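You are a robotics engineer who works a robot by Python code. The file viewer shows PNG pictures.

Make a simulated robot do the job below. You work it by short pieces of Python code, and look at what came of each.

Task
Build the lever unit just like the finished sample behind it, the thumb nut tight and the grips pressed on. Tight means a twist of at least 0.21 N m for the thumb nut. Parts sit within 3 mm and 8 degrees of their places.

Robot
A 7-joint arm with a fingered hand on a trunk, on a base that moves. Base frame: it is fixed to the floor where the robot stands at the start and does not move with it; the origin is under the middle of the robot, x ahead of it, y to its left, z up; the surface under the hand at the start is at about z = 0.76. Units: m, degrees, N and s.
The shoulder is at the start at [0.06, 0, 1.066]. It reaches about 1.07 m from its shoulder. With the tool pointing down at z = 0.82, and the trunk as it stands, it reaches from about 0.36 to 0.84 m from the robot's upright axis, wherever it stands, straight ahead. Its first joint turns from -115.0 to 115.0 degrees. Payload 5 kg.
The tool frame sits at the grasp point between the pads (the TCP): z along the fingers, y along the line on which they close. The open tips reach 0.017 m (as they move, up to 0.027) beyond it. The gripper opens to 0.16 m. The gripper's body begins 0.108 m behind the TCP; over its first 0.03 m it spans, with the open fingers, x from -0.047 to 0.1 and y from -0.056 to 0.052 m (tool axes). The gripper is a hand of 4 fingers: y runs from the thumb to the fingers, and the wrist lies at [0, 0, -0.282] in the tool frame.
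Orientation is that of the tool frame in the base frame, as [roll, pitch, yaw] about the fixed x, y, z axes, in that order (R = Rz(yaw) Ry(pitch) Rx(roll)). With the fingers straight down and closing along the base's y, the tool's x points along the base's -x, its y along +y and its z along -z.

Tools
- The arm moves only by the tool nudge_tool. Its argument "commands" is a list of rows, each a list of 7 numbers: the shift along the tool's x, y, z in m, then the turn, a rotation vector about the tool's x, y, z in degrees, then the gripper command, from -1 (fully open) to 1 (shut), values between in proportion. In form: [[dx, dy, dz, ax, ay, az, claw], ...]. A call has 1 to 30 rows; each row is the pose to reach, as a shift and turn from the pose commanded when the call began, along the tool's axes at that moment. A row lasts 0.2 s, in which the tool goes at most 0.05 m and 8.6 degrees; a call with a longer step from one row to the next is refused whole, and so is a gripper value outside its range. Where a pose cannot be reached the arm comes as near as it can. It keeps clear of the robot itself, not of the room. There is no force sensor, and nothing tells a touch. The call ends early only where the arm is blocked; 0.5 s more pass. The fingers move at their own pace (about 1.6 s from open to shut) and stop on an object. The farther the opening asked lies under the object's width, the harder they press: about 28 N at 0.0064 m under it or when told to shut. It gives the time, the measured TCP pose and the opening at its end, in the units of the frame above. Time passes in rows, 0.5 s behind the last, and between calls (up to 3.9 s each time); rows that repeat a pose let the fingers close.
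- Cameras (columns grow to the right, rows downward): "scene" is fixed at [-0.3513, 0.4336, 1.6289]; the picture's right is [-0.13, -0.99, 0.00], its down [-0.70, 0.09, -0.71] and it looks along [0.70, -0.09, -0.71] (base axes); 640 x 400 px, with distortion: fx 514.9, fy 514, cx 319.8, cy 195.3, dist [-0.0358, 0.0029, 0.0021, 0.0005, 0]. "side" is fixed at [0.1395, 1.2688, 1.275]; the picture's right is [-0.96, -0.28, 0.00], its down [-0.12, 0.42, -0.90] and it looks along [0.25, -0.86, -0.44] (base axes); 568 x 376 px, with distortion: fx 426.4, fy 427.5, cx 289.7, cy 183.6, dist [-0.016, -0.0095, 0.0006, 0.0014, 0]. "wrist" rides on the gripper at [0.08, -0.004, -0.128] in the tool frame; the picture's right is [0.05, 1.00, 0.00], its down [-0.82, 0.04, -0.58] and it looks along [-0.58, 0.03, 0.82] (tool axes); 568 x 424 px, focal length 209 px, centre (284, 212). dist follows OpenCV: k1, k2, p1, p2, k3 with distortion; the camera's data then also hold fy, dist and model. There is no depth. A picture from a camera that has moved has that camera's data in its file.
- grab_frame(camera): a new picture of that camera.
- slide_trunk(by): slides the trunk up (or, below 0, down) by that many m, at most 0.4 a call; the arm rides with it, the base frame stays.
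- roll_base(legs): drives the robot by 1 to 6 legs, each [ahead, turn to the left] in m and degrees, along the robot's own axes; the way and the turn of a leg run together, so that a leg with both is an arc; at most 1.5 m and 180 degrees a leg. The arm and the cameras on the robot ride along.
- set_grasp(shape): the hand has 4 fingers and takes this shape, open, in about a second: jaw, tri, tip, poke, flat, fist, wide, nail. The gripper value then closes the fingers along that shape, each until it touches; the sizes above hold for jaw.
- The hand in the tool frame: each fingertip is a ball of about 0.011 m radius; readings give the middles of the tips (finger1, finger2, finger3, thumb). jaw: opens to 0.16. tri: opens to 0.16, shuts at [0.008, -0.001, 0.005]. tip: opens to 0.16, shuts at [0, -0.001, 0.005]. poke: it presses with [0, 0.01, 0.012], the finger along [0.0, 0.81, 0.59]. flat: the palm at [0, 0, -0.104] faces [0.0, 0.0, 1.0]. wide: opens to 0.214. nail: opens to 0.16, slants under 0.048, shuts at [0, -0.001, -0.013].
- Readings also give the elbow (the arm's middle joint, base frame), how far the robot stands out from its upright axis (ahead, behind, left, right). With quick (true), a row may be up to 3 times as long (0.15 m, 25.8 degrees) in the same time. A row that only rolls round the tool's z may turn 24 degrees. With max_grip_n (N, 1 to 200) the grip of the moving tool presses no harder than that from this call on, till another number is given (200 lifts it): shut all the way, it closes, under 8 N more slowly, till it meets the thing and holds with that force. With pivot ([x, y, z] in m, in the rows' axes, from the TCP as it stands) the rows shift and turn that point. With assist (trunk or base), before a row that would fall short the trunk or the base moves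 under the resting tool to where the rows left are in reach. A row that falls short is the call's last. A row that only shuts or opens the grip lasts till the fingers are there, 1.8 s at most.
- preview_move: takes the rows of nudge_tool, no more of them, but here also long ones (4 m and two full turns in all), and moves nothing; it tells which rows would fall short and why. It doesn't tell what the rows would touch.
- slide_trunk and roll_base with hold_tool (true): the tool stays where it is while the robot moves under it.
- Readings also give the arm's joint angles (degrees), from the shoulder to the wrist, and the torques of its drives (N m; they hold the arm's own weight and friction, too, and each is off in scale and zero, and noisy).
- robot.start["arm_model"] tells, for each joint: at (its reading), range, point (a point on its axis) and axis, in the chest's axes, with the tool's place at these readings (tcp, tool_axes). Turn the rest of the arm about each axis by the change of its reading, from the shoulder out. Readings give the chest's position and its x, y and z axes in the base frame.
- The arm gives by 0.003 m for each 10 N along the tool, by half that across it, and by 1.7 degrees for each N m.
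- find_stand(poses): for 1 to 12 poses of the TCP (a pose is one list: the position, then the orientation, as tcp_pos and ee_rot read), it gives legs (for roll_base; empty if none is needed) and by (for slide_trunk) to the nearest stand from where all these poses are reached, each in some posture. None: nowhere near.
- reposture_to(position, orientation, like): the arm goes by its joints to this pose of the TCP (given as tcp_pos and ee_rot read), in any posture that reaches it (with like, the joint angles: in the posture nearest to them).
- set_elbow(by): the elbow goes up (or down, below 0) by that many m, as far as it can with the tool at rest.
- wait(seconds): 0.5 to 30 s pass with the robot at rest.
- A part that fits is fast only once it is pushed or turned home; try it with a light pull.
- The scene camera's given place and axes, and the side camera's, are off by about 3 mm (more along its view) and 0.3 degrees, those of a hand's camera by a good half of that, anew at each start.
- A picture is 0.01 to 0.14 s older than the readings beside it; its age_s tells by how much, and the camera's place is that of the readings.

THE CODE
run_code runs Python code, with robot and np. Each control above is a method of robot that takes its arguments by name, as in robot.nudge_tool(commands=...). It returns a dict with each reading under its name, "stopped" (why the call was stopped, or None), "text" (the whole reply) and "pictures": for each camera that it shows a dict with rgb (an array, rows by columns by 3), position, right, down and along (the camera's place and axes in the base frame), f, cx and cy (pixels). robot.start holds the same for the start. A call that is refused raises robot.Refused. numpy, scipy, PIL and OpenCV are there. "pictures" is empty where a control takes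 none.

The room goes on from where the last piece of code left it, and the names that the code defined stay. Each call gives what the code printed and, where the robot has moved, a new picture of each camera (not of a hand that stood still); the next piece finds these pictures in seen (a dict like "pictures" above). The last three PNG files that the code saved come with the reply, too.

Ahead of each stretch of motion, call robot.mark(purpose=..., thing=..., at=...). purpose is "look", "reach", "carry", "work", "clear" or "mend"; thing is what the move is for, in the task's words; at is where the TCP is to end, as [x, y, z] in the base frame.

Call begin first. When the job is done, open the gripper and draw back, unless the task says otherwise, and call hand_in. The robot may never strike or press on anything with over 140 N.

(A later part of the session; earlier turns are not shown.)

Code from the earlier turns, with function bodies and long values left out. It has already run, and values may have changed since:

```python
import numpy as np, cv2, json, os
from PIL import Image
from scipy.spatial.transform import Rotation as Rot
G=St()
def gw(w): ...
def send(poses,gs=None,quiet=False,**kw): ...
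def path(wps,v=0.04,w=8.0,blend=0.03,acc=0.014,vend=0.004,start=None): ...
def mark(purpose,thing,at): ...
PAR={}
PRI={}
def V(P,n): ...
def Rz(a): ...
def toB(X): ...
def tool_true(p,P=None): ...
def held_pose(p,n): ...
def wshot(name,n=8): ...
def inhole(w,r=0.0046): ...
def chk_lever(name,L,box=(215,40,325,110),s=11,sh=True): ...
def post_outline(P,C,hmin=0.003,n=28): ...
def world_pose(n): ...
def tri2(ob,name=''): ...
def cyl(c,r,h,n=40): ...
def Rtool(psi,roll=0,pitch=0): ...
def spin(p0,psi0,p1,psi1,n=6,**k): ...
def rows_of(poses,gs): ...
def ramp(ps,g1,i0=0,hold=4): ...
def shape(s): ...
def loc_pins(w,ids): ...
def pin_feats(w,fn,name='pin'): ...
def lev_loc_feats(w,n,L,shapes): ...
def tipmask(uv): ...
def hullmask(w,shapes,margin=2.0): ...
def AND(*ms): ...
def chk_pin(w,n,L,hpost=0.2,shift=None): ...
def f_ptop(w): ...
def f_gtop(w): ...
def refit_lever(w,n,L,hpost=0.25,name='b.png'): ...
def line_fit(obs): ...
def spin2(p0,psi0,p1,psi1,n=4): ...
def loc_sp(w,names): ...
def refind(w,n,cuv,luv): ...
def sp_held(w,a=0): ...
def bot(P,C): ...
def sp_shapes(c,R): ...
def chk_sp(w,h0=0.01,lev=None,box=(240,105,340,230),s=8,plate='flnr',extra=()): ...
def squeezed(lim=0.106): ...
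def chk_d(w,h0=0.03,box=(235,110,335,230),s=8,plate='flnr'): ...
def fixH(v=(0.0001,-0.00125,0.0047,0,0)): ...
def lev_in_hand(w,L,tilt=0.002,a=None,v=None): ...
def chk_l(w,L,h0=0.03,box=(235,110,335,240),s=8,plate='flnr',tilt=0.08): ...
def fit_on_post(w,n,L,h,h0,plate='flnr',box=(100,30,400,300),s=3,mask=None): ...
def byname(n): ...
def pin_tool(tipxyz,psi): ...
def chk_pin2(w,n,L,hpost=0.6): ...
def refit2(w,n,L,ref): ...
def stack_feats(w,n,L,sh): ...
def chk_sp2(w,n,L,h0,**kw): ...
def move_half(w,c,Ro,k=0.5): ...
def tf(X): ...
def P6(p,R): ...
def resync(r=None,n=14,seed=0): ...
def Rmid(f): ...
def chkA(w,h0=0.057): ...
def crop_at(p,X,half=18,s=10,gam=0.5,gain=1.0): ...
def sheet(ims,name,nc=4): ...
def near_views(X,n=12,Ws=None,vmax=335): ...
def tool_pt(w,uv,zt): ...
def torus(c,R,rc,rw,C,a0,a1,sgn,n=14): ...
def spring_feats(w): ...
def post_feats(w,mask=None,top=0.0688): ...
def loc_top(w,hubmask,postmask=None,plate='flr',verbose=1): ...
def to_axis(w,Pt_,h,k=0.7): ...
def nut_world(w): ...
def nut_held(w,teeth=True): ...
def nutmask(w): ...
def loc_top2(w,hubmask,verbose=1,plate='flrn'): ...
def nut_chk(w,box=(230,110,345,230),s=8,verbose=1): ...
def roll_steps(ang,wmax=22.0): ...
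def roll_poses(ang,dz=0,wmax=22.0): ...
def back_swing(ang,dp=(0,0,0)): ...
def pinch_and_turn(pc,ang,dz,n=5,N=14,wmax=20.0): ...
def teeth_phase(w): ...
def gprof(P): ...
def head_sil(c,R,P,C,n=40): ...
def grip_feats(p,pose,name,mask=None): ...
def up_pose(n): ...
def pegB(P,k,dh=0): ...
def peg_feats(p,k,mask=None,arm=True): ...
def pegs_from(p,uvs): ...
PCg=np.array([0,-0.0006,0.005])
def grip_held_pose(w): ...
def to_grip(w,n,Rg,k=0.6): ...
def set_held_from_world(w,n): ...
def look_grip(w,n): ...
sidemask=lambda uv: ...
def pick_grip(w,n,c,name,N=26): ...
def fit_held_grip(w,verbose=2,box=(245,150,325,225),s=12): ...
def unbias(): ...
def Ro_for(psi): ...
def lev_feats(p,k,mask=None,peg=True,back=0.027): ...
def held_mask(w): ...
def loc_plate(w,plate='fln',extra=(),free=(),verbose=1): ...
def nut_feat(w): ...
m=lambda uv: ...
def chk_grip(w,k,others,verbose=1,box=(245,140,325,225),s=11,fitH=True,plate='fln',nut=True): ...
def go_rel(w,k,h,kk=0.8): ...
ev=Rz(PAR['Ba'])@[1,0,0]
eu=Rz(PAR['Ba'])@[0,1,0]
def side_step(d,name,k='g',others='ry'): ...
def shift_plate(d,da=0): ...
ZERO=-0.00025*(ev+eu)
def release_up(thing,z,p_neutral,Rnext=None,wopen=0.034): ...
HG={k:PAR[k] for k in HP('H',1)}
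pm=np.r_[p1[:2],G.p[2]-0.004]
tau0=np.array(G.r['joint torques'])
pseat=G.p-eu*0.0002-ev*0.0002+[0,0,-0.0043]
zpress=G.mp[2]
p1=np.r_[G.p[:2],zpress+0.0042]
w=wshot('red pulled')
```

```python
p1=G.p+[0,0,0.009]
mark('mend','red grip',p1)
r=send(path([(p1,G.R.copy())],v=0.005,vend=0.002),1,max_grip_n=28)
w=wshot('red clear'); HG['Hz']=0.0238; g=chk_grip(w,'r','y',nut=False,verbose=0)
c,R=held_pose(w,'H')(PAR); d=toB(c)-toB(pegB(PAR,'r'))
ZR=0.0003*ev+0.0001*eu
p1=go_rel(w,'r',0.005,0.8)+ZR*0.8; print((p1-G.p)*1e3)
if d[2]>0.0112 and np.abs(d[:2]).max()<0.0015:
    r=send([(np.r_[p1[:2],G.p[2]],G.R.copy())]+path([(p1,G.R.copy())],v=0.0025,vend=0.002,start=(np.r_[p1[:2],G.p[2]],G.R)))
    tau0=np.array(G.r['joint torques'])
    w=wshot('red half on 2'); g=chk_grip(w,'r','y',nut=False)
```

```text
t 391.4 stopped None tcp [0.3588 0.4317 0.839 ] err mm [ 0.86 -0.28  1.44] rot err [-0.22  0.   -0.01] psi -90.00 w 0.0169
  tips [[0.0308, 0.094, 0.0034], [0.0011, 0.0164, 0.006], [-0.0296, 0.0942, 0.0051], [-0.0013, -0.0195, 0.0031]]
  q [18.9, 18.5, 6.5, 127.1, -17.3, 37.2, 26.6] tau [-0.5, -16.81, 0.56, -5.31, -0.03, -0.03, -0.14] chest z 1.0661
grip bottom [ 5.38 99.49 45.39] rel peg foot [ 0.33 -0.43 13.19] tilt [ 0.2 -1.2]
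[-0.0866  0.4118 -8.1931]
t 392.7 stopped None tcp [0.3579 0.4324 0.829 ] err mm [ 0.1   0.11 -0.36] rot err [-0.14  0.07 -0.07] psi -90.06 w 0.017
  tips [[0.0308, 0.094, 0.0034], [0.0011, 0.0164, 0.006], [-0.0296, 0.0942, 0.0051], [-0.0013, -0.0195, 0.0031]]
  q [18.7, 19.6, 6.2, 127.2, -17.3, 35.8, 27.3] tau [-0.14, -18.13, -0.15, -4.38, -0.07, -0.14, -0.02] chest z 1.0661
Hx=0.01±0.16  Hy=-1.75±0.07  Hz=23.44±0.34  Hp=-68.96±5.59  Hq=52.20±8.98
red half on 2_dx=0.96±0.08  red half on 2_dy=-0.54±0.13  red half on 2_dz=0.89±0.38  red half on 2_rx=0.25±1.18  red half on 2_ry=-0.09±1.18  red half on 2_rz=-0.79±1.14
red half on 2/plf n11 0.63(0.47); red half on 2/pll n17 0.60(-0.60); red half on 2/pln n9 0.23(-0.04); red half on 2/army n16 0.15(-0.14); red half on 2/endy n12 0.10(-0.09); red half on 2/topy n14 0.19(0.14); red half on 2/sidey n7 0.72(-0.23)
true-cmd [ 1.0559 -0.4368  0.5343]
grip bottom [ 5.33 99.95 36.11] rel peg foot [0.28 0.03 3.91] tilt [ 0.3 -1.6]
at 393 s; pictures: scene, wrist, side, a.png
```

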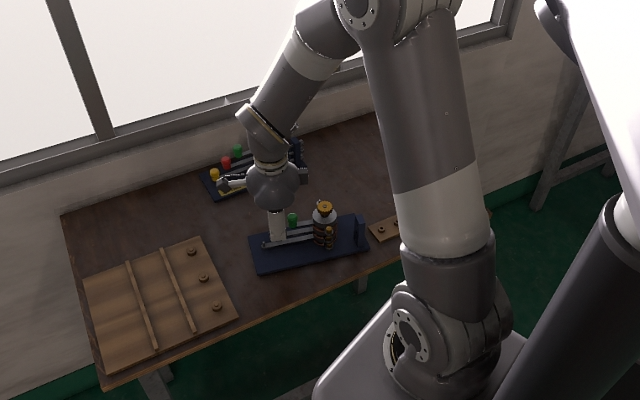

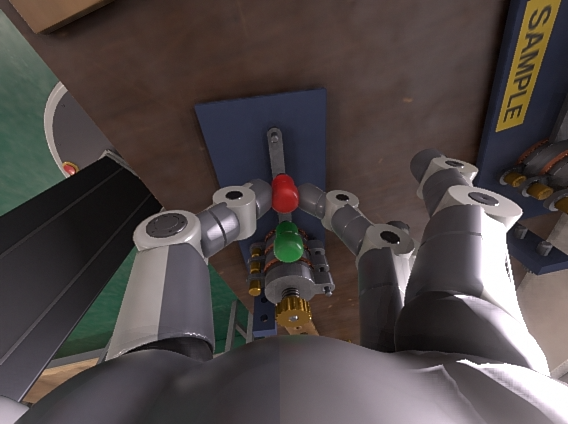

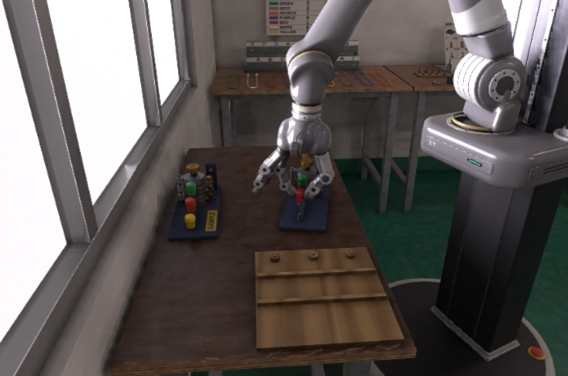

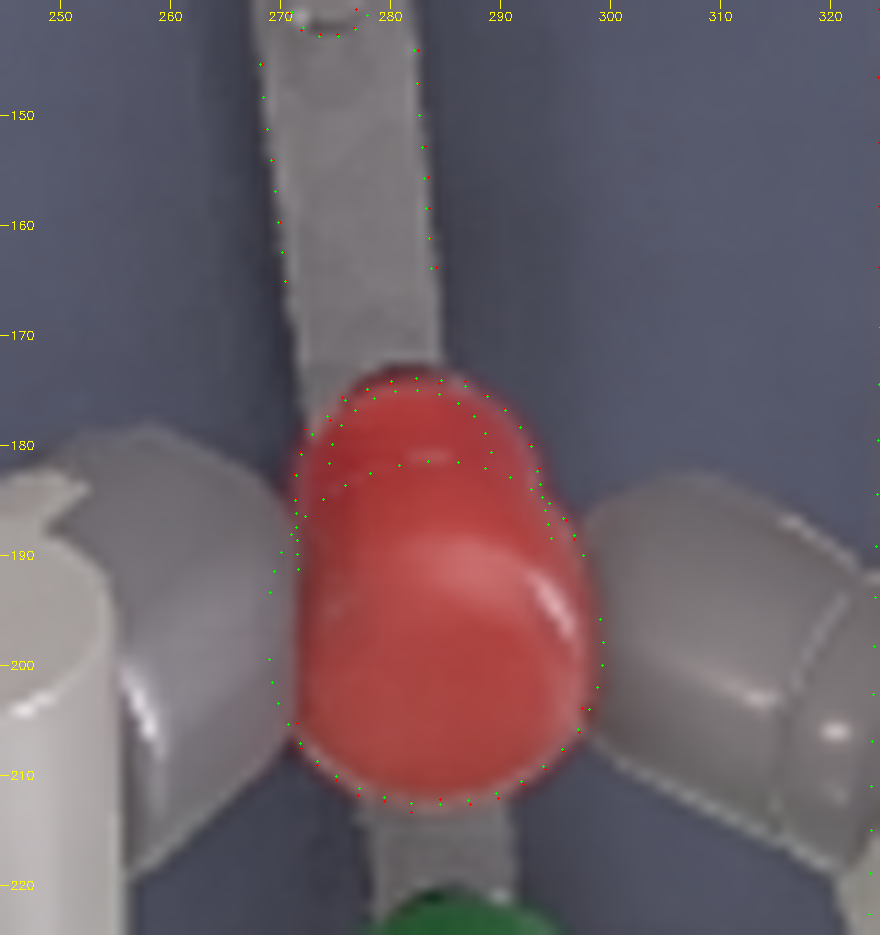

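```python
pseat=np.r_[G.p[:2],0.8255]
mark('work','red grip',pseat)
r=send(path([(pseat,G.R.copy()),(pseat+[0,0,-0.0135],G.R.copy())],v=0.003,vend=0.0015,blend=0))
print('dtau',np.array(G.r['joint torques'])-tau0)
w=wshot('red pressed 2'); HG['Hz']=0.0226; g=chk_grip(w,'r','y',nut=False,verbose=0); zpress=G.mp[2]
Image.open('a.png').save('b.png')
p1=np.r_[G.p[:2],zpress+0.0027]
r=send(path([(p1,G.R.copy())],v=0.004,vend=0.001))
print('dtau',np.array(G.r['joint torques'])-tau0)
w=wshot('red pulled 2'); HG['Hz']=0.0236; g=chk_grip(w,'r','y',nut=False)
```

```text
t 394.1 stopped None tcp [0.3577 0.4323 0.8237] err mm [-0.11 -0.02 11.66] rot err [ 0.08 -0.34 -0.09] psi -90.09 w 0.0188
  tips [[0.0308, 0.094, 0.0034], [0.0002, 0.0173, 0.0051], [-0.0296, 0.0942, 0.0051], [-0.0004, -0.0211, 0.0019]]
  q [18.3, 20.4, 5.9, 127.4, -17.2, 34.3, 28.1] tau [1.52, -7.12, -0.89, 1.07, -0.13, -0.42, -0.15] chest z 1.0661
dtau [ 1.66 11.01 -0.74  5.45 -0.06 -0.28 -0.13]
grip bottom [ 5.44 99.29 31.25] rel peg foot [ 0.39 -0.63 -0.95] tilt [0.9 0.2]
t 395.1 stopped None tcp [0.359  0.432  0.8254] err mm [ 1.16 -0.31 -1.01] rot err [-0.11  0.02  0.03] psi -89.97 w 0.0183
  tips [[0.0308, 0.094, 0.0034], [0.0001, 0.017, 0.0059], [-0.0296, 0.0942, 0.0051], [-0.0006, -0.0206, 0.003]]
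  q [18.4, 19.9, 6.0, 127.4, -17.2, 35.1, 27.6] tau [1.64, -19.7, -0.78, -4.56, -0.28, 0.64, -0.15] chest z 1.0652
dtau [ 1.78 -1.57 -0.63 -0.18 -0.21  0.78 -0.13]
Hx=-0.30±0.17  Hy=-1.53±0.08  Hz=23.36±0.36  Hp=-50.86±5.75  Hq=39.05±9.11
red pulled 2_dx=-0.10±0.08  red pulled 2_dy=-0.11±0.12  red pulled 2_dz=0.26±0.35  red pulled 2_rx=0.25±1.18  red pulled 2_ry=0.12±1.17  red pulled 2_rz=-0.67±1.14
red pulled 2/plf n11 0.22(-0.17); red pulled 2/pll n15 0.59(-0.59); red pulled 2/pln n8 0.25(0.00); red pulled 2/army n16 0.11(-0.04); red pulled 2/endy n12 0.16(-0.11); red pulled 2/topy n14 0.20(0.09); red pulled 2/sidey n8 0.73(-0.03)
true-cmd [ 1.0668 -0.417  -0.7441]
grip bottom [ 5.52 99.64 31.94] rel peg foot [ 0.47 -0.28 -0.26] tilt [-0.7 -0.7]
at 395 s; pictures: scene, wrist, side, b.png, a.png
```

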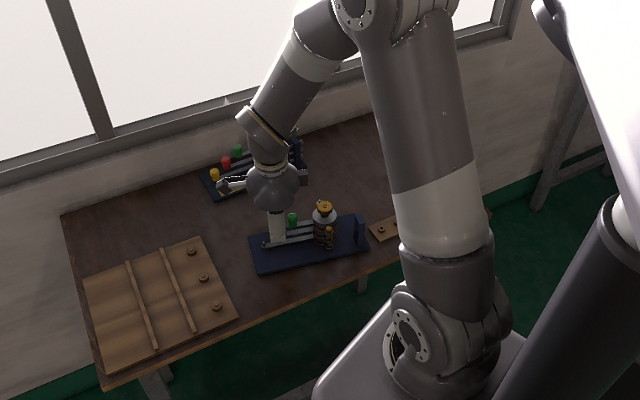

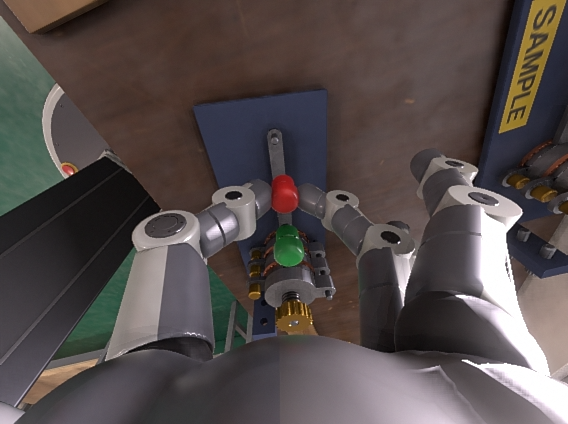

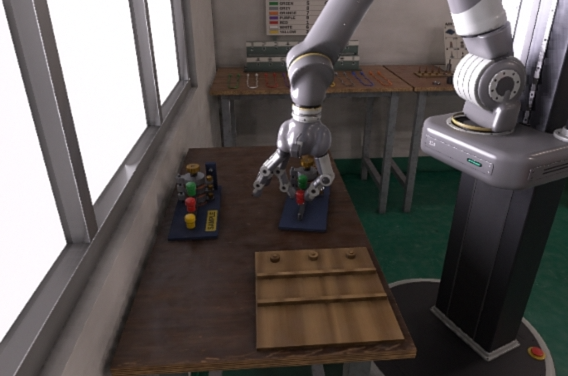

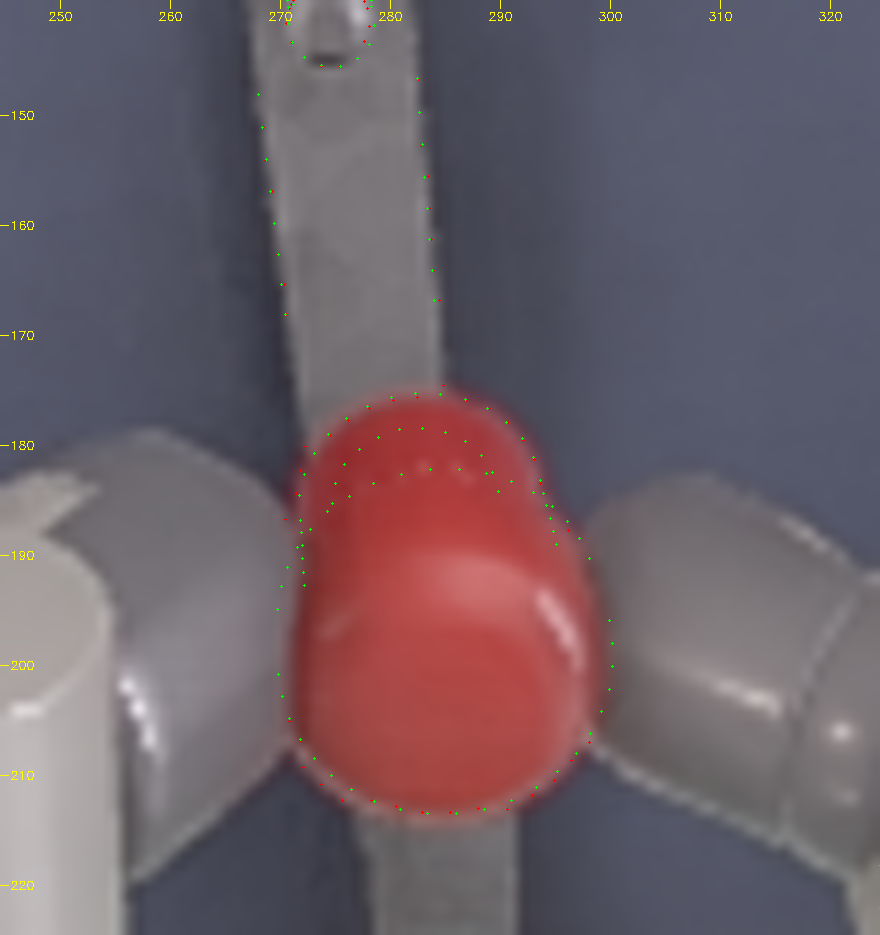

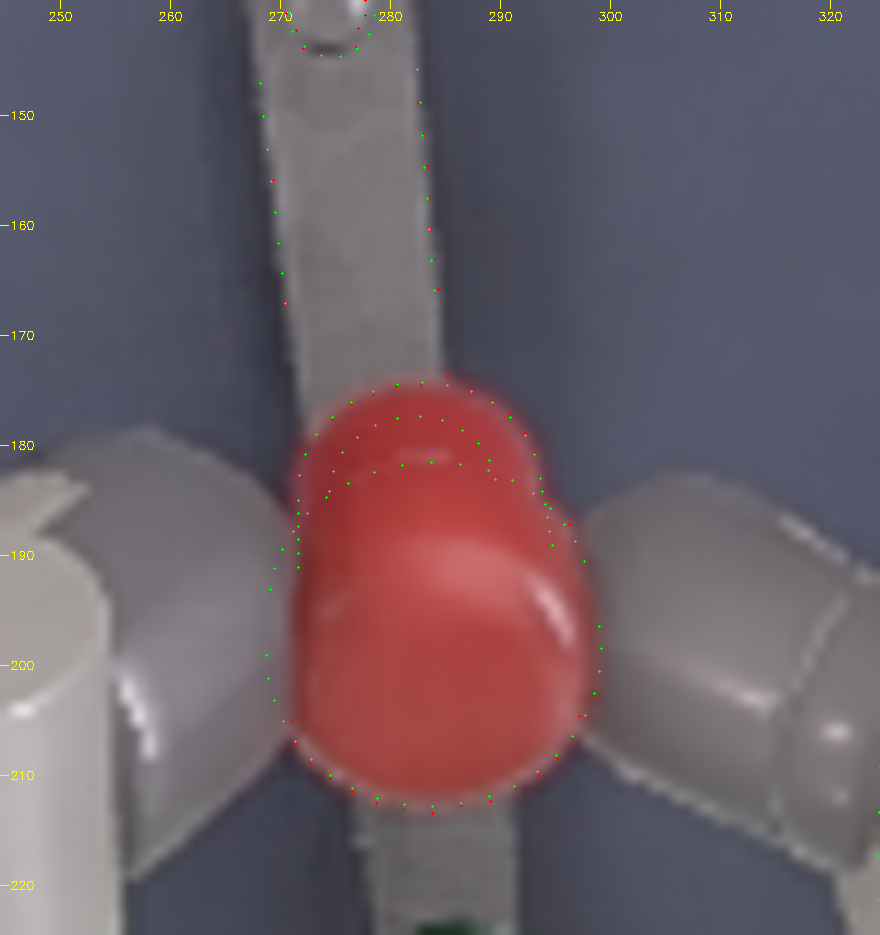

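```python
am=robot.start['arm_model']; print({k:(v if k!='joints' else '...') for k,v in am.items()} if isinstance(am,dict) else type(am))
print(am)
```

```text
{'at': [-12.5, 14.13, 20.7, 85.43, -34.73, 97.61, -86.36], 'range': [[-112.0, 112.0], [-18.0, 155.0], [-147.0, 147.0], [2.0, 147.0], [-164.0, 164.0], [-164.0, 164.0], [-172.0, 172.0]], 'point': [[0.06, -0.0001, -0.0999], [0.06, -0.0001, 0.0001], [0.0876, 0.006, 0.1126], [0.1841, 0.0417, 0.3662], [0.2948, 0.1105, 0.3862], [0.5155, 0.2559, 0.346], [0.5155, 0.256, 0.276]], 'axis': [[0.0, 0.0001, -1.0], [-0.2164, 0.9763, 0.0001], [0.2383, 0.0527, 0.9698], [-0.5372, 0.839, 0.0864], [0.8255, 0.544, -0.1504], [-0.0548, 0.8646, -0.4995], [0.0002, 0.0007, -1.0]], 'slides': [False, False, False, False, False, False, False], 'tcp': [0.5156, 0.2561, 0.0643], 'tool_axes': [[-1.0, 0.0001, -0.0002], [0.0001, 1.0, 0.0007], [0.0002, 0.0007, -1.0]]}
{'at': [-12.5, 14.13, 20.7, 85.43, -34.73, 97.61, -86.36], 'range': [[-112.0, 112.0], [-18.0, 155.0], [-147.0, 147.0], [2.0, 147.0], [-164.0, 164.0], [-164.0, 164.0], [-172.0, 172.0]], 'point': [[0.06, -0.0001, -0.0999], [0.06, -0.0001, 0.0001], [0.0876, 0.006, 0.1126], [0.1841, 0.0417, 0.3662], [0.2948, 0.1105, 0.3862], [0.5155, 0.2559, 0.346], [0.5155, 0.256, 0.276]], 'axis': [[0.0, 0.0001, -1.0], [-0.2164, 0.9763, 0.0001], [0.2383, 0.0527, 0.9698], [-0.5372, 0.839, 0.0864], [0.8255, 0.544, -0.1504], [-0.0548, 0.8646, -0.4995], [0.0002, 0.0007, -1.0]], 'slides': [False, False, False, False, False, False, False], 'tcp': [0.5156, 0.2561, 0.0643], 'tool_axes': [[-1.0, 0.0001, -0.0002], [0.0001, 1.0, 0.0007], [0.0002, 0.0007, -1.0]]}
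at 395 s; pictures: none, as the robot has not moved
```

```python
def chain(q):
    R=np.eye(3); t=np.zeros(3); pts=[];axs=[];Rs=[]
    for j in range(7):
        p=R@np.array(am['point'][j])+t; a=R@np.array(am['axis'][j]); a/=np.linalg.norm(a); pts.append(p); axs.append(a)
        Rj=Rot.from_rotvec(a*np.radians(q[j]-am['at'][j])).as_matrix(); R=Rj@R; t=Rj@(t-p)+p; Rs.append(R)
    return np.array(pts),np.array(axs),Rs,R@np.array(am['tcp'])+t
def jac(l):
    pts,axs,Rs,tcp=chain(l['joint angles']); Cx=np.array(l['chest axes']).T
    return np.array([Cx@np.cross(axs[j],tcp-pts[j]) for j in range(7)])   # 7x3, world
def greg(l):
    pts,axs,Rs,tcp=chain(l['joint angles']); z=np.array([0,0,1.]); rows=[]
    for j in range(7):
        rows.append(np.r_[[ (np.cross(axs[j],Rs[k][:,i])@z) for k in range(j,7) for i in range(3)],1.0])
    return rows
L=[l for l in G.log if np.linalg.norm(np.array(l['mp'])-l['cp'])<0.0028 and l['shape'] in('tip','nail','jaw')]; print(len(L))
Rg_=[greg(l) for l in L]; GC=[];GS=[]
for j in range(7):
    A=np.array([x[j] for x in Rg_]); y=np.array([l['joint torques'][j] for l in L]); wt=np.ones(len(y))
    for _ in range(8):
        c_=np.linalg.solve(A.T@(A*wt[:,None])+1e-4*np.eye(A.shape[1]),A.T@(y*wt)); e=y-A@c_; s_=1.48*np.median(np.abs(e))+1e-3; wt=1/(1+(e/2/s_)**2)
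    GC.append(c_); GS.append(s_)
GS=np.array(GS); print(GS.round(2))
def force(l=None):
    l=l or G.log[-1]; g=greg(l); d=np.array(l['joint torques'])-np.array([g[j]@GC[j] for j in range(7)]); J=jac(l)/GS[:,None]
    Fw=np.linalg.lstsq(J,d/GS,rcond=None)[0]; Cv=np.linalg.inv(J.T@J); Rb=Rz(PAR['Ba'])
    return (Fw@Rb).round(1),np.sqrt(np.diag(Rb.T@Cv@Rb)).round(1)   # force by the hand on the world, in v,u,h
for l in G.log[-26:]: print(l['t'],force(l))
```

```text
Traceback (most recent call last):
  File "code248", line 15, in <module>
    L=[l for l in G.log if np.linalg.norm(np.array(l['mp'])-l['cp'])<0.0028 and l['shape'] in('tip','nail','jaw')]; print(len(L))
                                                   ~^^^^^^
KeyError: 'mp'
at 395 s; pictures: none, as the robot has not moved
```

```python
L=[l for l in G.log if np.linalg.norm(np.array(l['tcp_pos'])-l['cp'])<0.003]; print(len(L))
Rg_=[greg(l) for l in L]; GC=[];GS=[]
for j in range(7):
    A=np.array([x[j] for x in Rg_]); y=np.array([l['joint torques'][j] for l in L]); wt=np.ones(len(y))
    for _ in range(8):
        c_=np.linalg.solve(A.T@(A*wt[:,None])+1e-4*np.eye(A.shape[1]),A.T@(y*wt)); e=y-A@c_; s_=1.48*np.median(np.abs(e))+1e-3; wt=1/(1+(e/2/s_)**2)
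    GC.append(c_); GS.append(s_)
GS=np.array(GS); print(GS.round(2))
def force(l=None):
    l=l or G.log[-1]; g=greg(l); d=np.array(l['joint torques'])-np.array([g[j]@GC[j] for j in range(7)]); J=jac(l)/GS[:,None]
    Fw=np.linalg.lstsq(J,d/GS,rcond=None)[0]; Cv=np.linalg.inv(J.T@J); Rb=Rz(PAR['Ba'])
    return (Fw@Rb).round(1),np.sqrt(np.diag(Rb.T@Cv@Rb)).round(1)   # force by the hand on the world, in v,u,h
for l in G.log[-26:]: print(l['t'],force(l),round((l['mp'][2]-l['cp'][2])*1e3,1))
```

```text
177
[0.48 0.67 0.37 0.47 0.09 0.1  0.04]
358.0 (array([ 0.3,  0.4, -1. ]), array([0.4, 0.4, 1.1])) 1.7
359.1 (array([ 0.3,  0.4, -0.6]), array([0.4, 0.4, 1.1])) 1.9
361.9 (array([-0.2,  0.2, -0.6]), array([0.4, 0.4, 1.1])) 0.7
364.4 (array([-0. , -0. ,  0.7]), array([0.4, 0.4, 1.3])) -0.1
365.4 (array([ 0.2,  0.6, -0.3]), array([0.4, 0.4, 1.3])) -0.8
366.7 (array([ 0.3,  0.4, -1.8]), array([0.4, 0.4, 1.3])) 1.0
367.9 (array([ 0.9,  1.7, -3.2]), array([0.4, 0.5, 1.3])) 1.2
368.6 (array([  2.3,   3.8, -13.5]), array([0.4, 0.5, 1.3])) 6.2
369.7 (array([-8. ,  0.6,  0.7]), array([0.4, 0.5, 1.3])) 1.4
370.4 (array([-10.4,  -0.9,   2. ]), array([0.4, 0.5, 1.4])) 1.0
371.6 (array([-0.6, -0.9,  0. ]), array([0.4, 0.5, 1.3])) 0.7
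372.3 (array([-0.1, -0. , -1. ]), array([0.4, 0.4, 1.3])) 0.6
373.6 (array([-0.2, -2.3, -2.1]), array([0.4, 0.5, 1.3])) -0.2
375.2 (array([  4.7,  -2.6, -27.7]), array([0.4, 0.5, 1.3])) 10.2
376.3 (array([-2. , -1.2,  7.3]), array([0.4, 0.5, 1.3])) -1.3
380.7 (array([ 0.3,  0.5, -1.4]), array([0.4, 0.4, 1.3])) -0.6
381.7 (array([ 0.3,  0.3, -0.7]), array([0.4, 0.4, 1.3])) 1.0
383.6 (array([-0.2, -0.1, -0.5]), array([0.4, 0.4, 1.3])) 0.5
386.8 (array([ 0. ,  0.1, -0.1]), array([0.4, 0.4, 1.3])) 0.9
388.0 (array([ 0.2,  0.3, -1.4]), array([0.4, 0.5, 1.3])) 0.0
389.5 (array([  3.5,   1.1, -26.6]), array([0.4, 0.5, 1.4])) 10.7
390.8 (array([-0.1,  0.1, -0. ]), array([0.4, 0.5, 1.3])) 1.4
391.4 (array([ 0. ,  0.3, -0.8]), array([0.4, 0.5, 1.3])) 1.4
392.7 (array([ 0.4, -0.4, -0.7]), array([0.4, 0.5, 1.3])) -0.4
394.1 (array([  3.4,  -1. , -27.8]), array([0.4, 0.5, 1.4])) 11.7
395.1 (array([-2.1, -3.4,  6.1]), array([0.4, 0.5, 1.4])) -1.0
at 395 s; pictures: none, as the robot has not moved
```

```python
p1=G.p+eu*0.0011+ev*0.0007+[0,0,-0.0002]
r=send([(p1,G.R.copy())]); print(force())
w=wshot('red pulled 3'); HG['Hz']=0.0236; g=chk_grip(w,'r','y',nut=False,verbose=0)
```

```text
t 395.6 stopped None tcp [0.3591 0.4321 0.8253] err mm [ 0.75 -1.39 -0.89] rot err [-0.14  0.03 -0.  ] psi -90.00 w 0.0183
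  tips [[0.0308, 0.094, 0.0034], [0.0001, 0.017, 0.0059], [-0.0296, 0.0942, 0.0051], [-0.0002, -0.021, 0.0028]]
  q [18.4, 20.0, 5.9, 127.3, -17.2, 35.1, 27.7] tau [0.15, -18.62, -0.1, -5.36, -0.11, -0.03, -0.04] chest z 1.0655
(array([ 0.1, -0.7,  2.1]), array([0.4, 0.5, 1.4]))
grip bottom [ 5.5  99.69 32.05] rel peg foot [ 0.45 -0.23 -0.15] tilt [-0.6 -0.8]
at 396 s; pictures: scene, wrist, side, a.png
```

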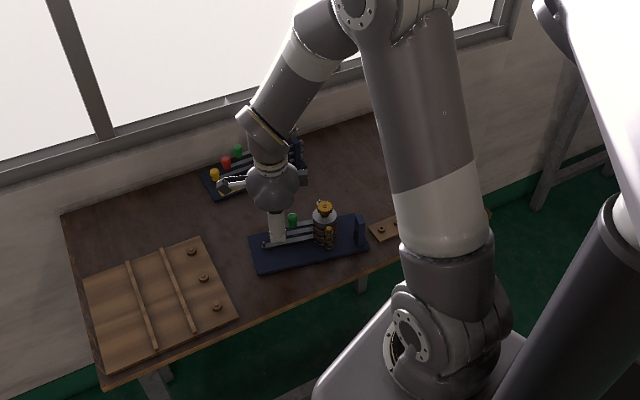

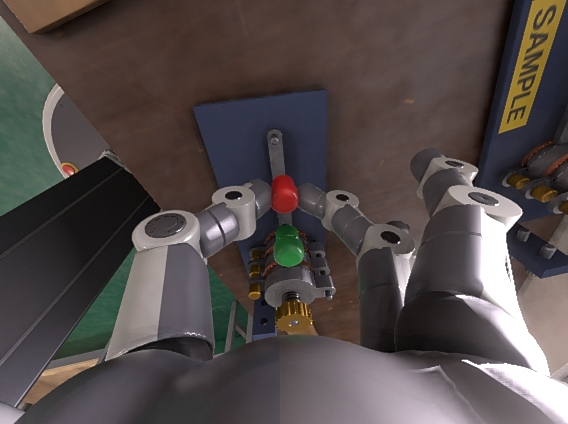

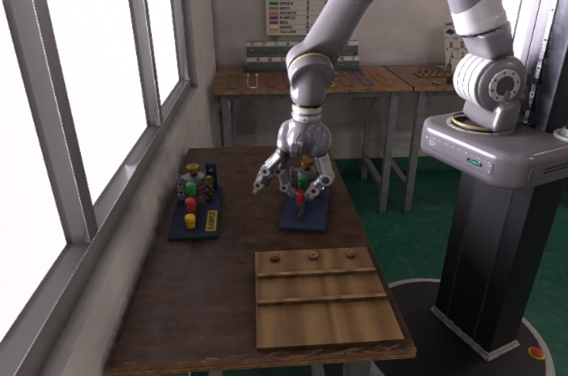

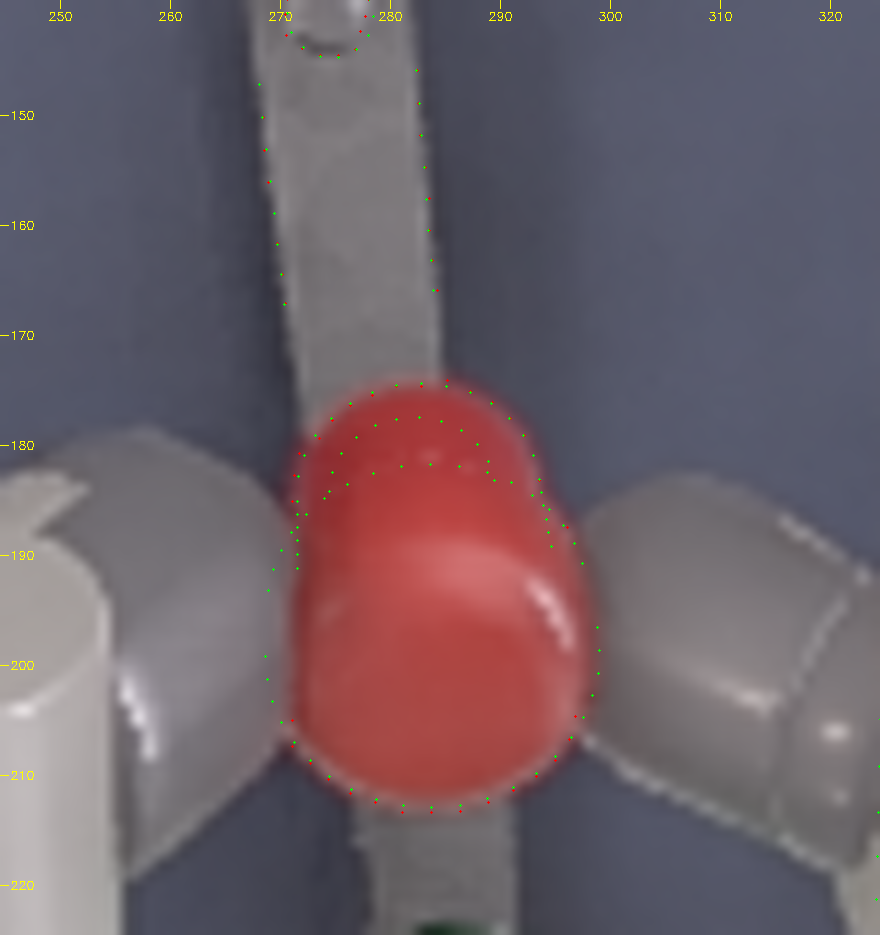

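```python
p1=G.p+[0,0,0.001]
r=send([(p1,G.R.copy())]); print(force())
w=wshot('red pulled 4'); HG['Hz']=0.0238; g=chk_grip(w,'r','y',nut=False,verbose=0)
```

```text
t 396.1 stopped None tcp [0.3588 0.4325 0.8253] err mm [ 0.47 -1.02 -1.84] rot err [-0.26  0.06 -0.15] psi -90.13 w 0.0182
  tips [[0.0308, 0.094, 0.0034], [0.0001, 0.017, 0.0059], [-0.0296, 0.0942, 0.0051], [-0.0002, -0.021, 0.0028]]
  q [18.3, 20.1, 5.9, 127.1, -17.3, 35.4, 27.7] tau [0.2, -20.57, 1.0, -7.96, 0.06, -0.86, -0.13] chest z 1.0655
(array([2.6, 1.9, 4.6]), array([0.4, 0.5, 1.4]))
grip bottom [ 5.53 99.82 32.44] rel peg foot [ 0.48 -0.1   0.24] tilt [-0.6 -0.6]
at 396 s; pictures: scene, wrist, side, a.png
```

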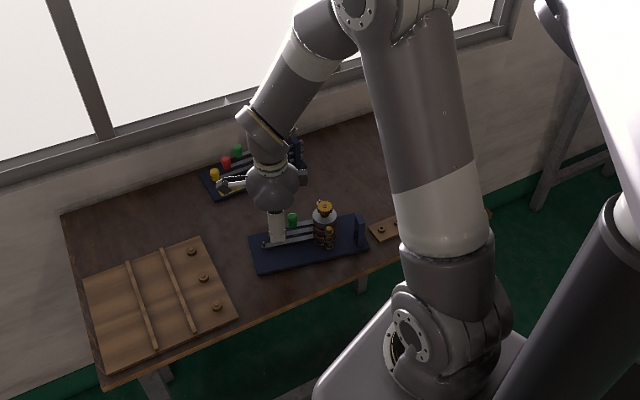

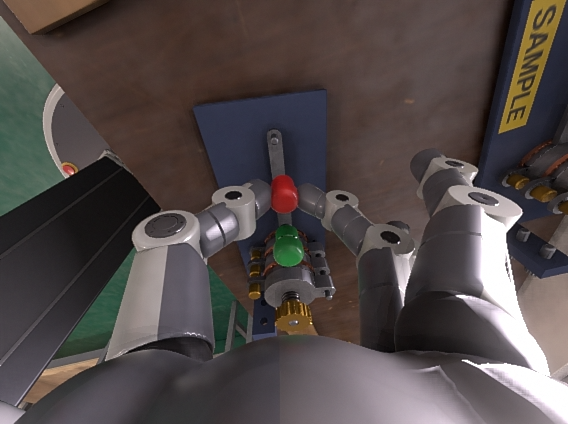

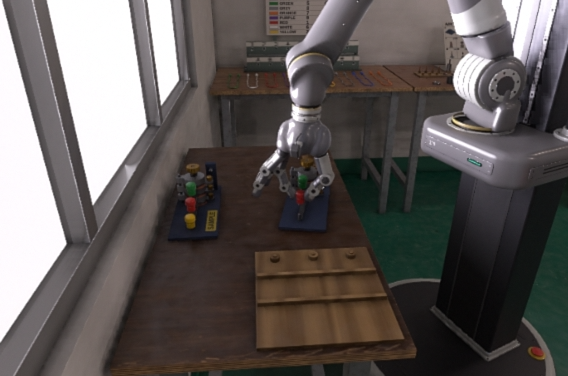

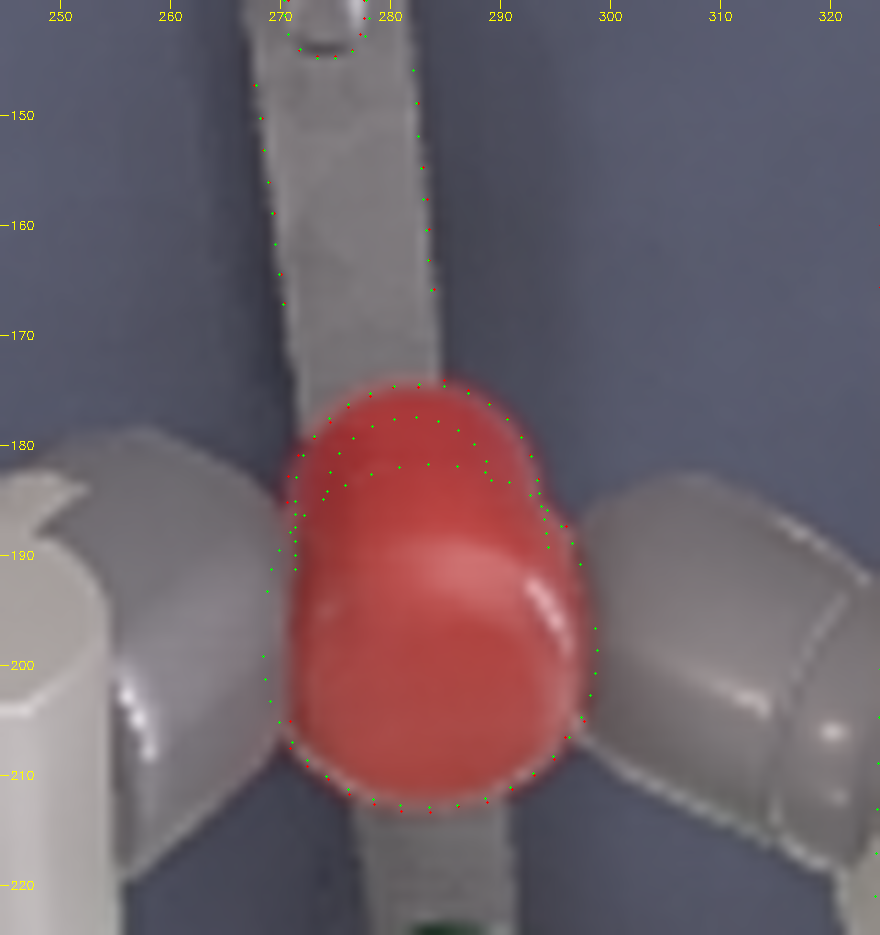

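```python
release_up('red grip',0.872,np.r_[G.p[:2]-0.0005*(eu+ev)[:2],0.8256])
Rg=Rtool(-92,3.0); gc=V(PAR,'Gy')+[0,0,0.020]; ph=gc+[0,0,0.028]-Rg@PCg
mark('reach','yellow grip',gc-Rg@PCg)
ps=path([(np.array([0.43,0.41,0.892]),Rtool(-90,3)),(np.array([0.48,0.25,0.885]),Rg),(ph+[0,0.01,0.03],Rg),(ph,Rg,0.015)],v=0.045,blend=0.02); print(len(ps))
r=send(ps,gw(0.036))
w=wshot('above yellow'); c=look_grip(w,'Gy')
```

```text
15
t 401.7 stopped None tcp [0.5204 0.0261 0.8132] err mm [ 1.26  1.64 -0.82] rot err [ 0.18  0.16 -0.12] psi -92.12 w 0.0355
  tips [[0.0303, 0.1249, -0.0141], [0.0005, 0.0283, 0.0057], [-0.0306, 0.1251, -0.0146], [-0.0006, -0.0295, 0.0038]]
  q [63.0, 36.9, -0.8, 99.3, -10.2, 47.9, -33.3] tau [-0.23, -24.88, -0.38, -6.46, 0.17, -0.15, -0.1] chest z 1.0652
Gyx=518.39±0.04  Gyy=24.73±0.10  Gyz=761.29±0.18
above yellow/grim n14 0.11(-0.11); above yellow/gside n0 0.00(0.00); above yellow/ghead n28 0.12(0.10)
head in tool [-1.5238 -3.548  31.7221] pinch mid -0.04999999999999997 0.3999999999999993 true-cmd [ 1.2558  1.6399 -0.8174]
at 402 s; pictures: scene, wrist, side, a.png
```

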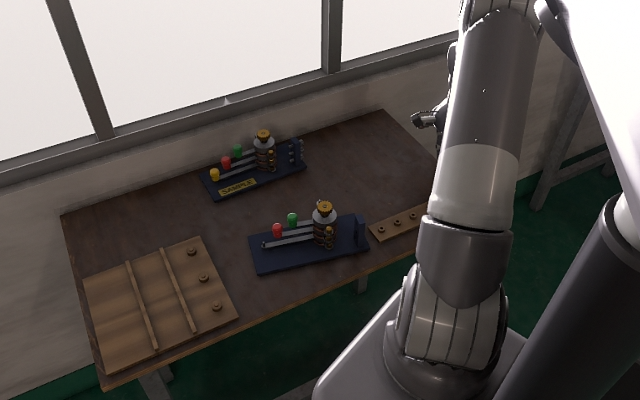

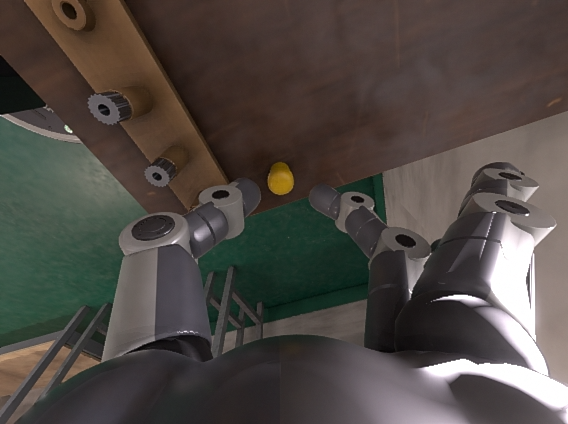

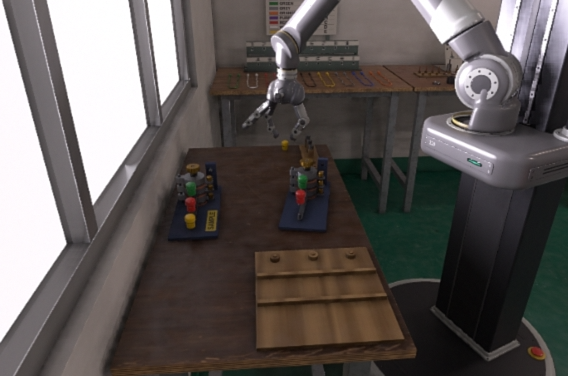

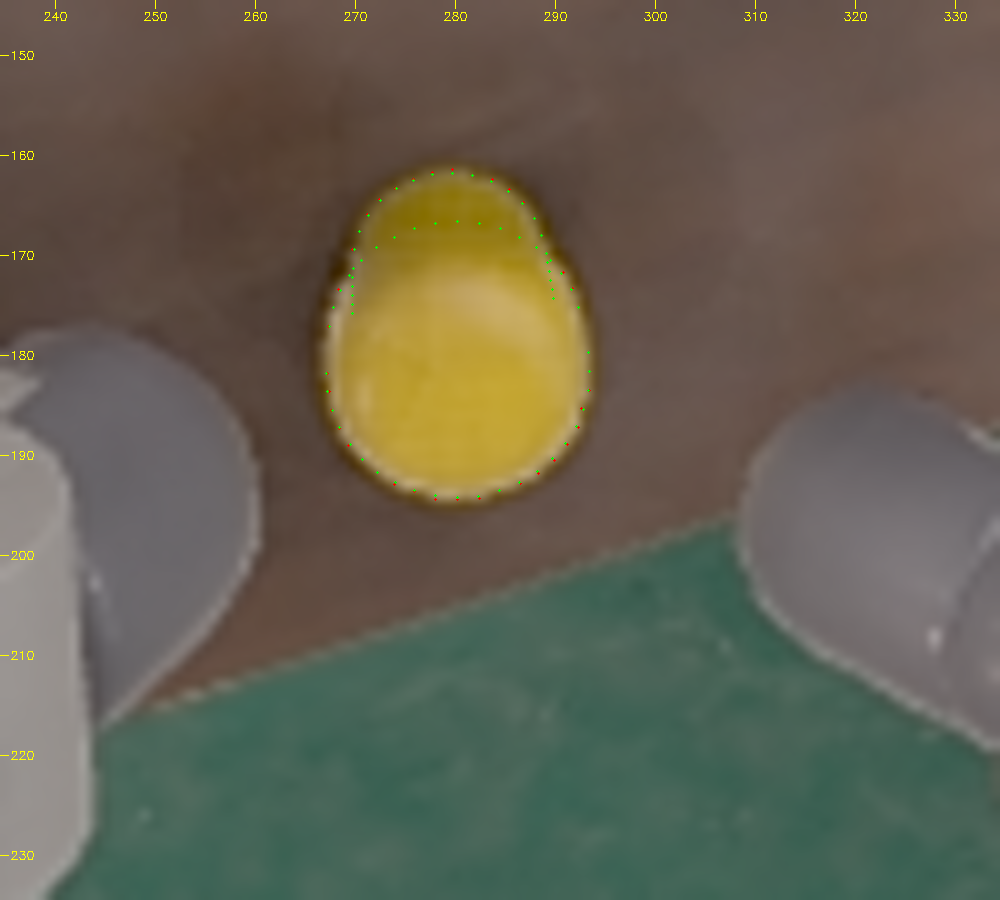

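```python
pc=to_grip(w,'Gy',Rg); mark('reach','yellow grip',pc)
r=send(path([(pc,Rg)],v=0.015,vend=0.003),gw(0.034))
w=wshot('at yellow'); c=look_grip(w,'Gy')
```

```text
t 402.8 stopped None tcp [0.5188 0.0242 0.7856] err mm [ 0.86  0.44 -1.19] rot err [ 0.05  0.1  -0.07] psi -92.07 w 0.034
  tips [[0.0303, 0.1249, -0.0141], [0.0005, 0.0283, 0.0057], [-0.0306, 0.1251, -0.0146], [0.0003, -0.0285, 0.0041]]
  q [63.3, 39.5, -0.7, 99.7, -9.1, 44.4, -32.7] tau [0.16, -26.26, 0.0, -5.86, 0.26, -0.11, -0.11] chest z 1.0652
Gyx=518.30±0.03  Gyy=24.73±0.10  Gyz=761.14±0.16
at yellow/grim n14 0.07(-0.05); at yellow/gside n0 0.00(0.00); at yellow/ghead n28 0.09(0.05)
head in tool [ 0.5418 -0.7849  4.4413] pinch mid 0.39999999999999997 0.899999999999998 true-cmd [ 0.8602  0.4379 -1.1916]
at 403 s; pictures: scene, wrist, side, a.png
```

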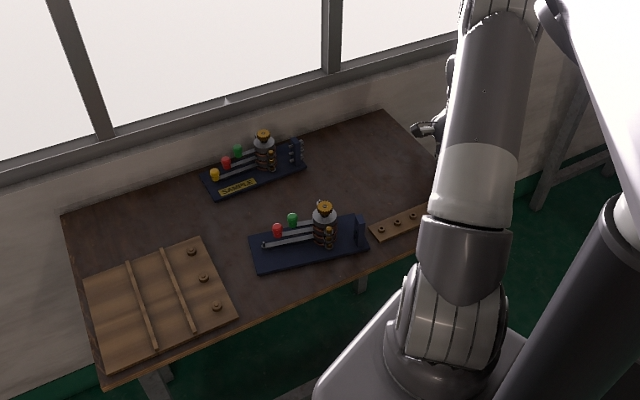

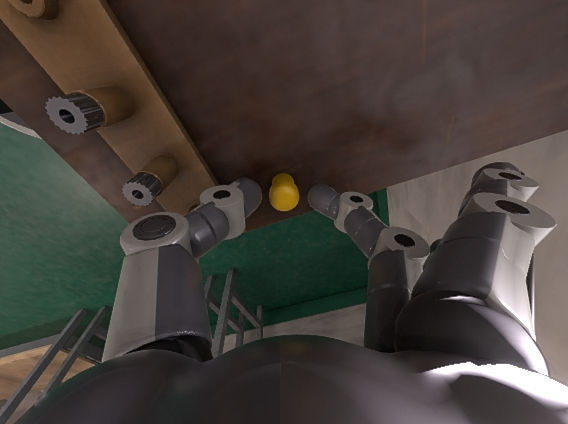

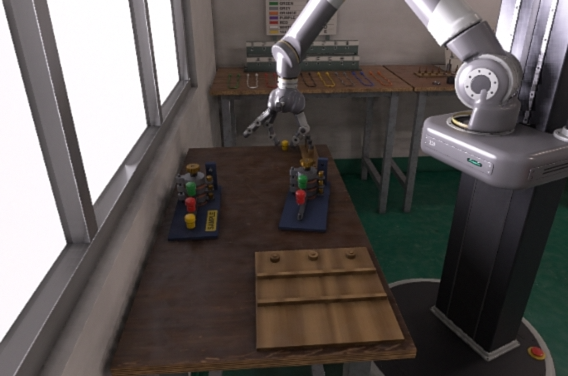

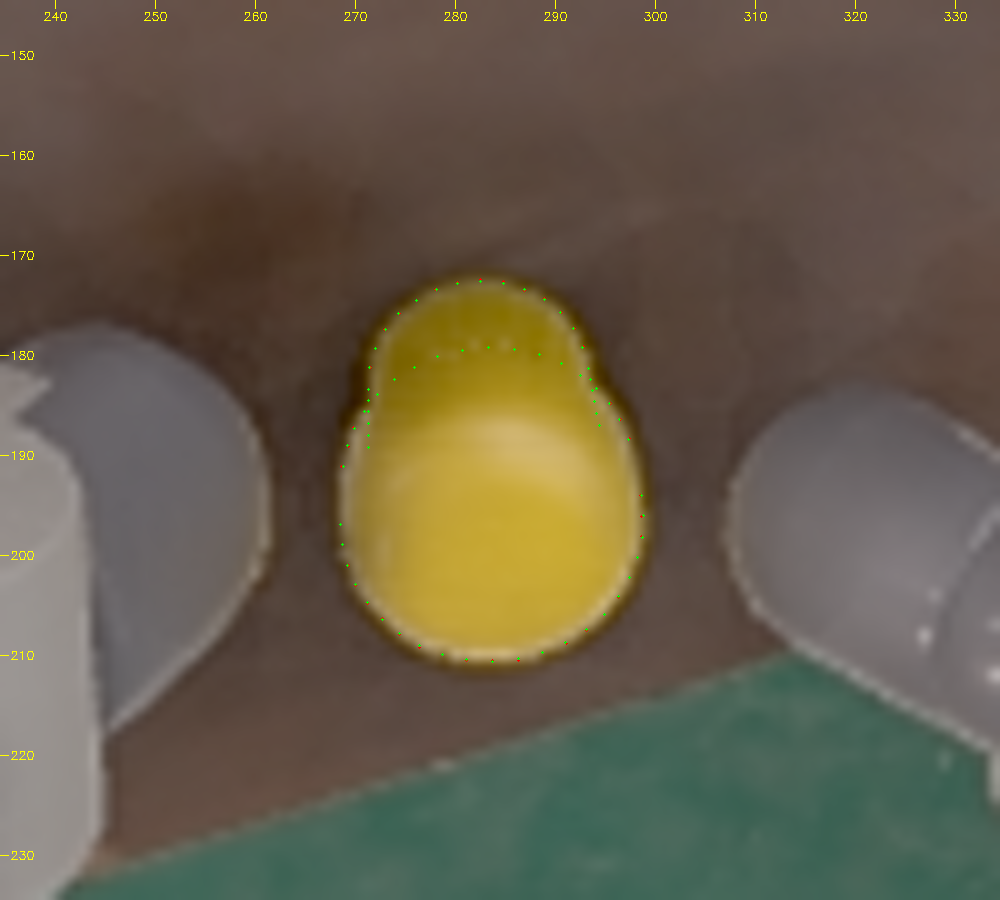

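```python
c0,s0=pick_grip(w,'Gy',c,'yellow',N=28); print(c0*1e3,np.degrees(s0))
w=wshot('grip yellow'); tp,Rt=tool_true(w)
zb=(Rt.T@(V(PAR,'Gy')-tp))[2]; PAR['Hz']=zb; PRI['Hz']=(zb,0.0004); print('zb',zb)
fs=fit_held_grip(w); unbias(); c_,R_=held_pose(w,'H')(PAR); print('tilt world',np.degrees(R_[:2,2]))
```

```text
t 405.5 stopped None tcp [0.5179 0.0241 0.7871] err mm [ 0.21 -0.01 -0.04] rot err [ 0.06  0.09 -0.03] psi -92.03 w 0.0172
  tips [[0.0301, 0.0972, 0.0035], [-0.0001, 0.0181, 0.0054], [-0.0296, 0.0946, 0.0039], [0.0004, -0.0206, 0.0022]]
  q [63.3, 39.3, -0.7, 99.8, -9.1, 44.4, -32.7] tau [-0.07, -26.05, -0.01, -5.65, 0.13, 0.0, -0.1] chest z 1.0652
[ 0.5266 -1.7947 24.4158] [-2.8942 -0.0437]
zb 0.025987972872127504
Hx=0.12±0.16  Hy=-1.04±0.07  Hz=25.64±0.36  Hp=-49.84±5.61  Hq=29.10±8.69
grip yellow/hrim n14 0.03(-0.00); grip yellow/hside n2 0.19(0.05); grip yellow/hhead n16 0.08(0.05)
tilt world [-0.1624 -0.6878]
at 406 s; pictures: scene, wrist, side, a.png
```

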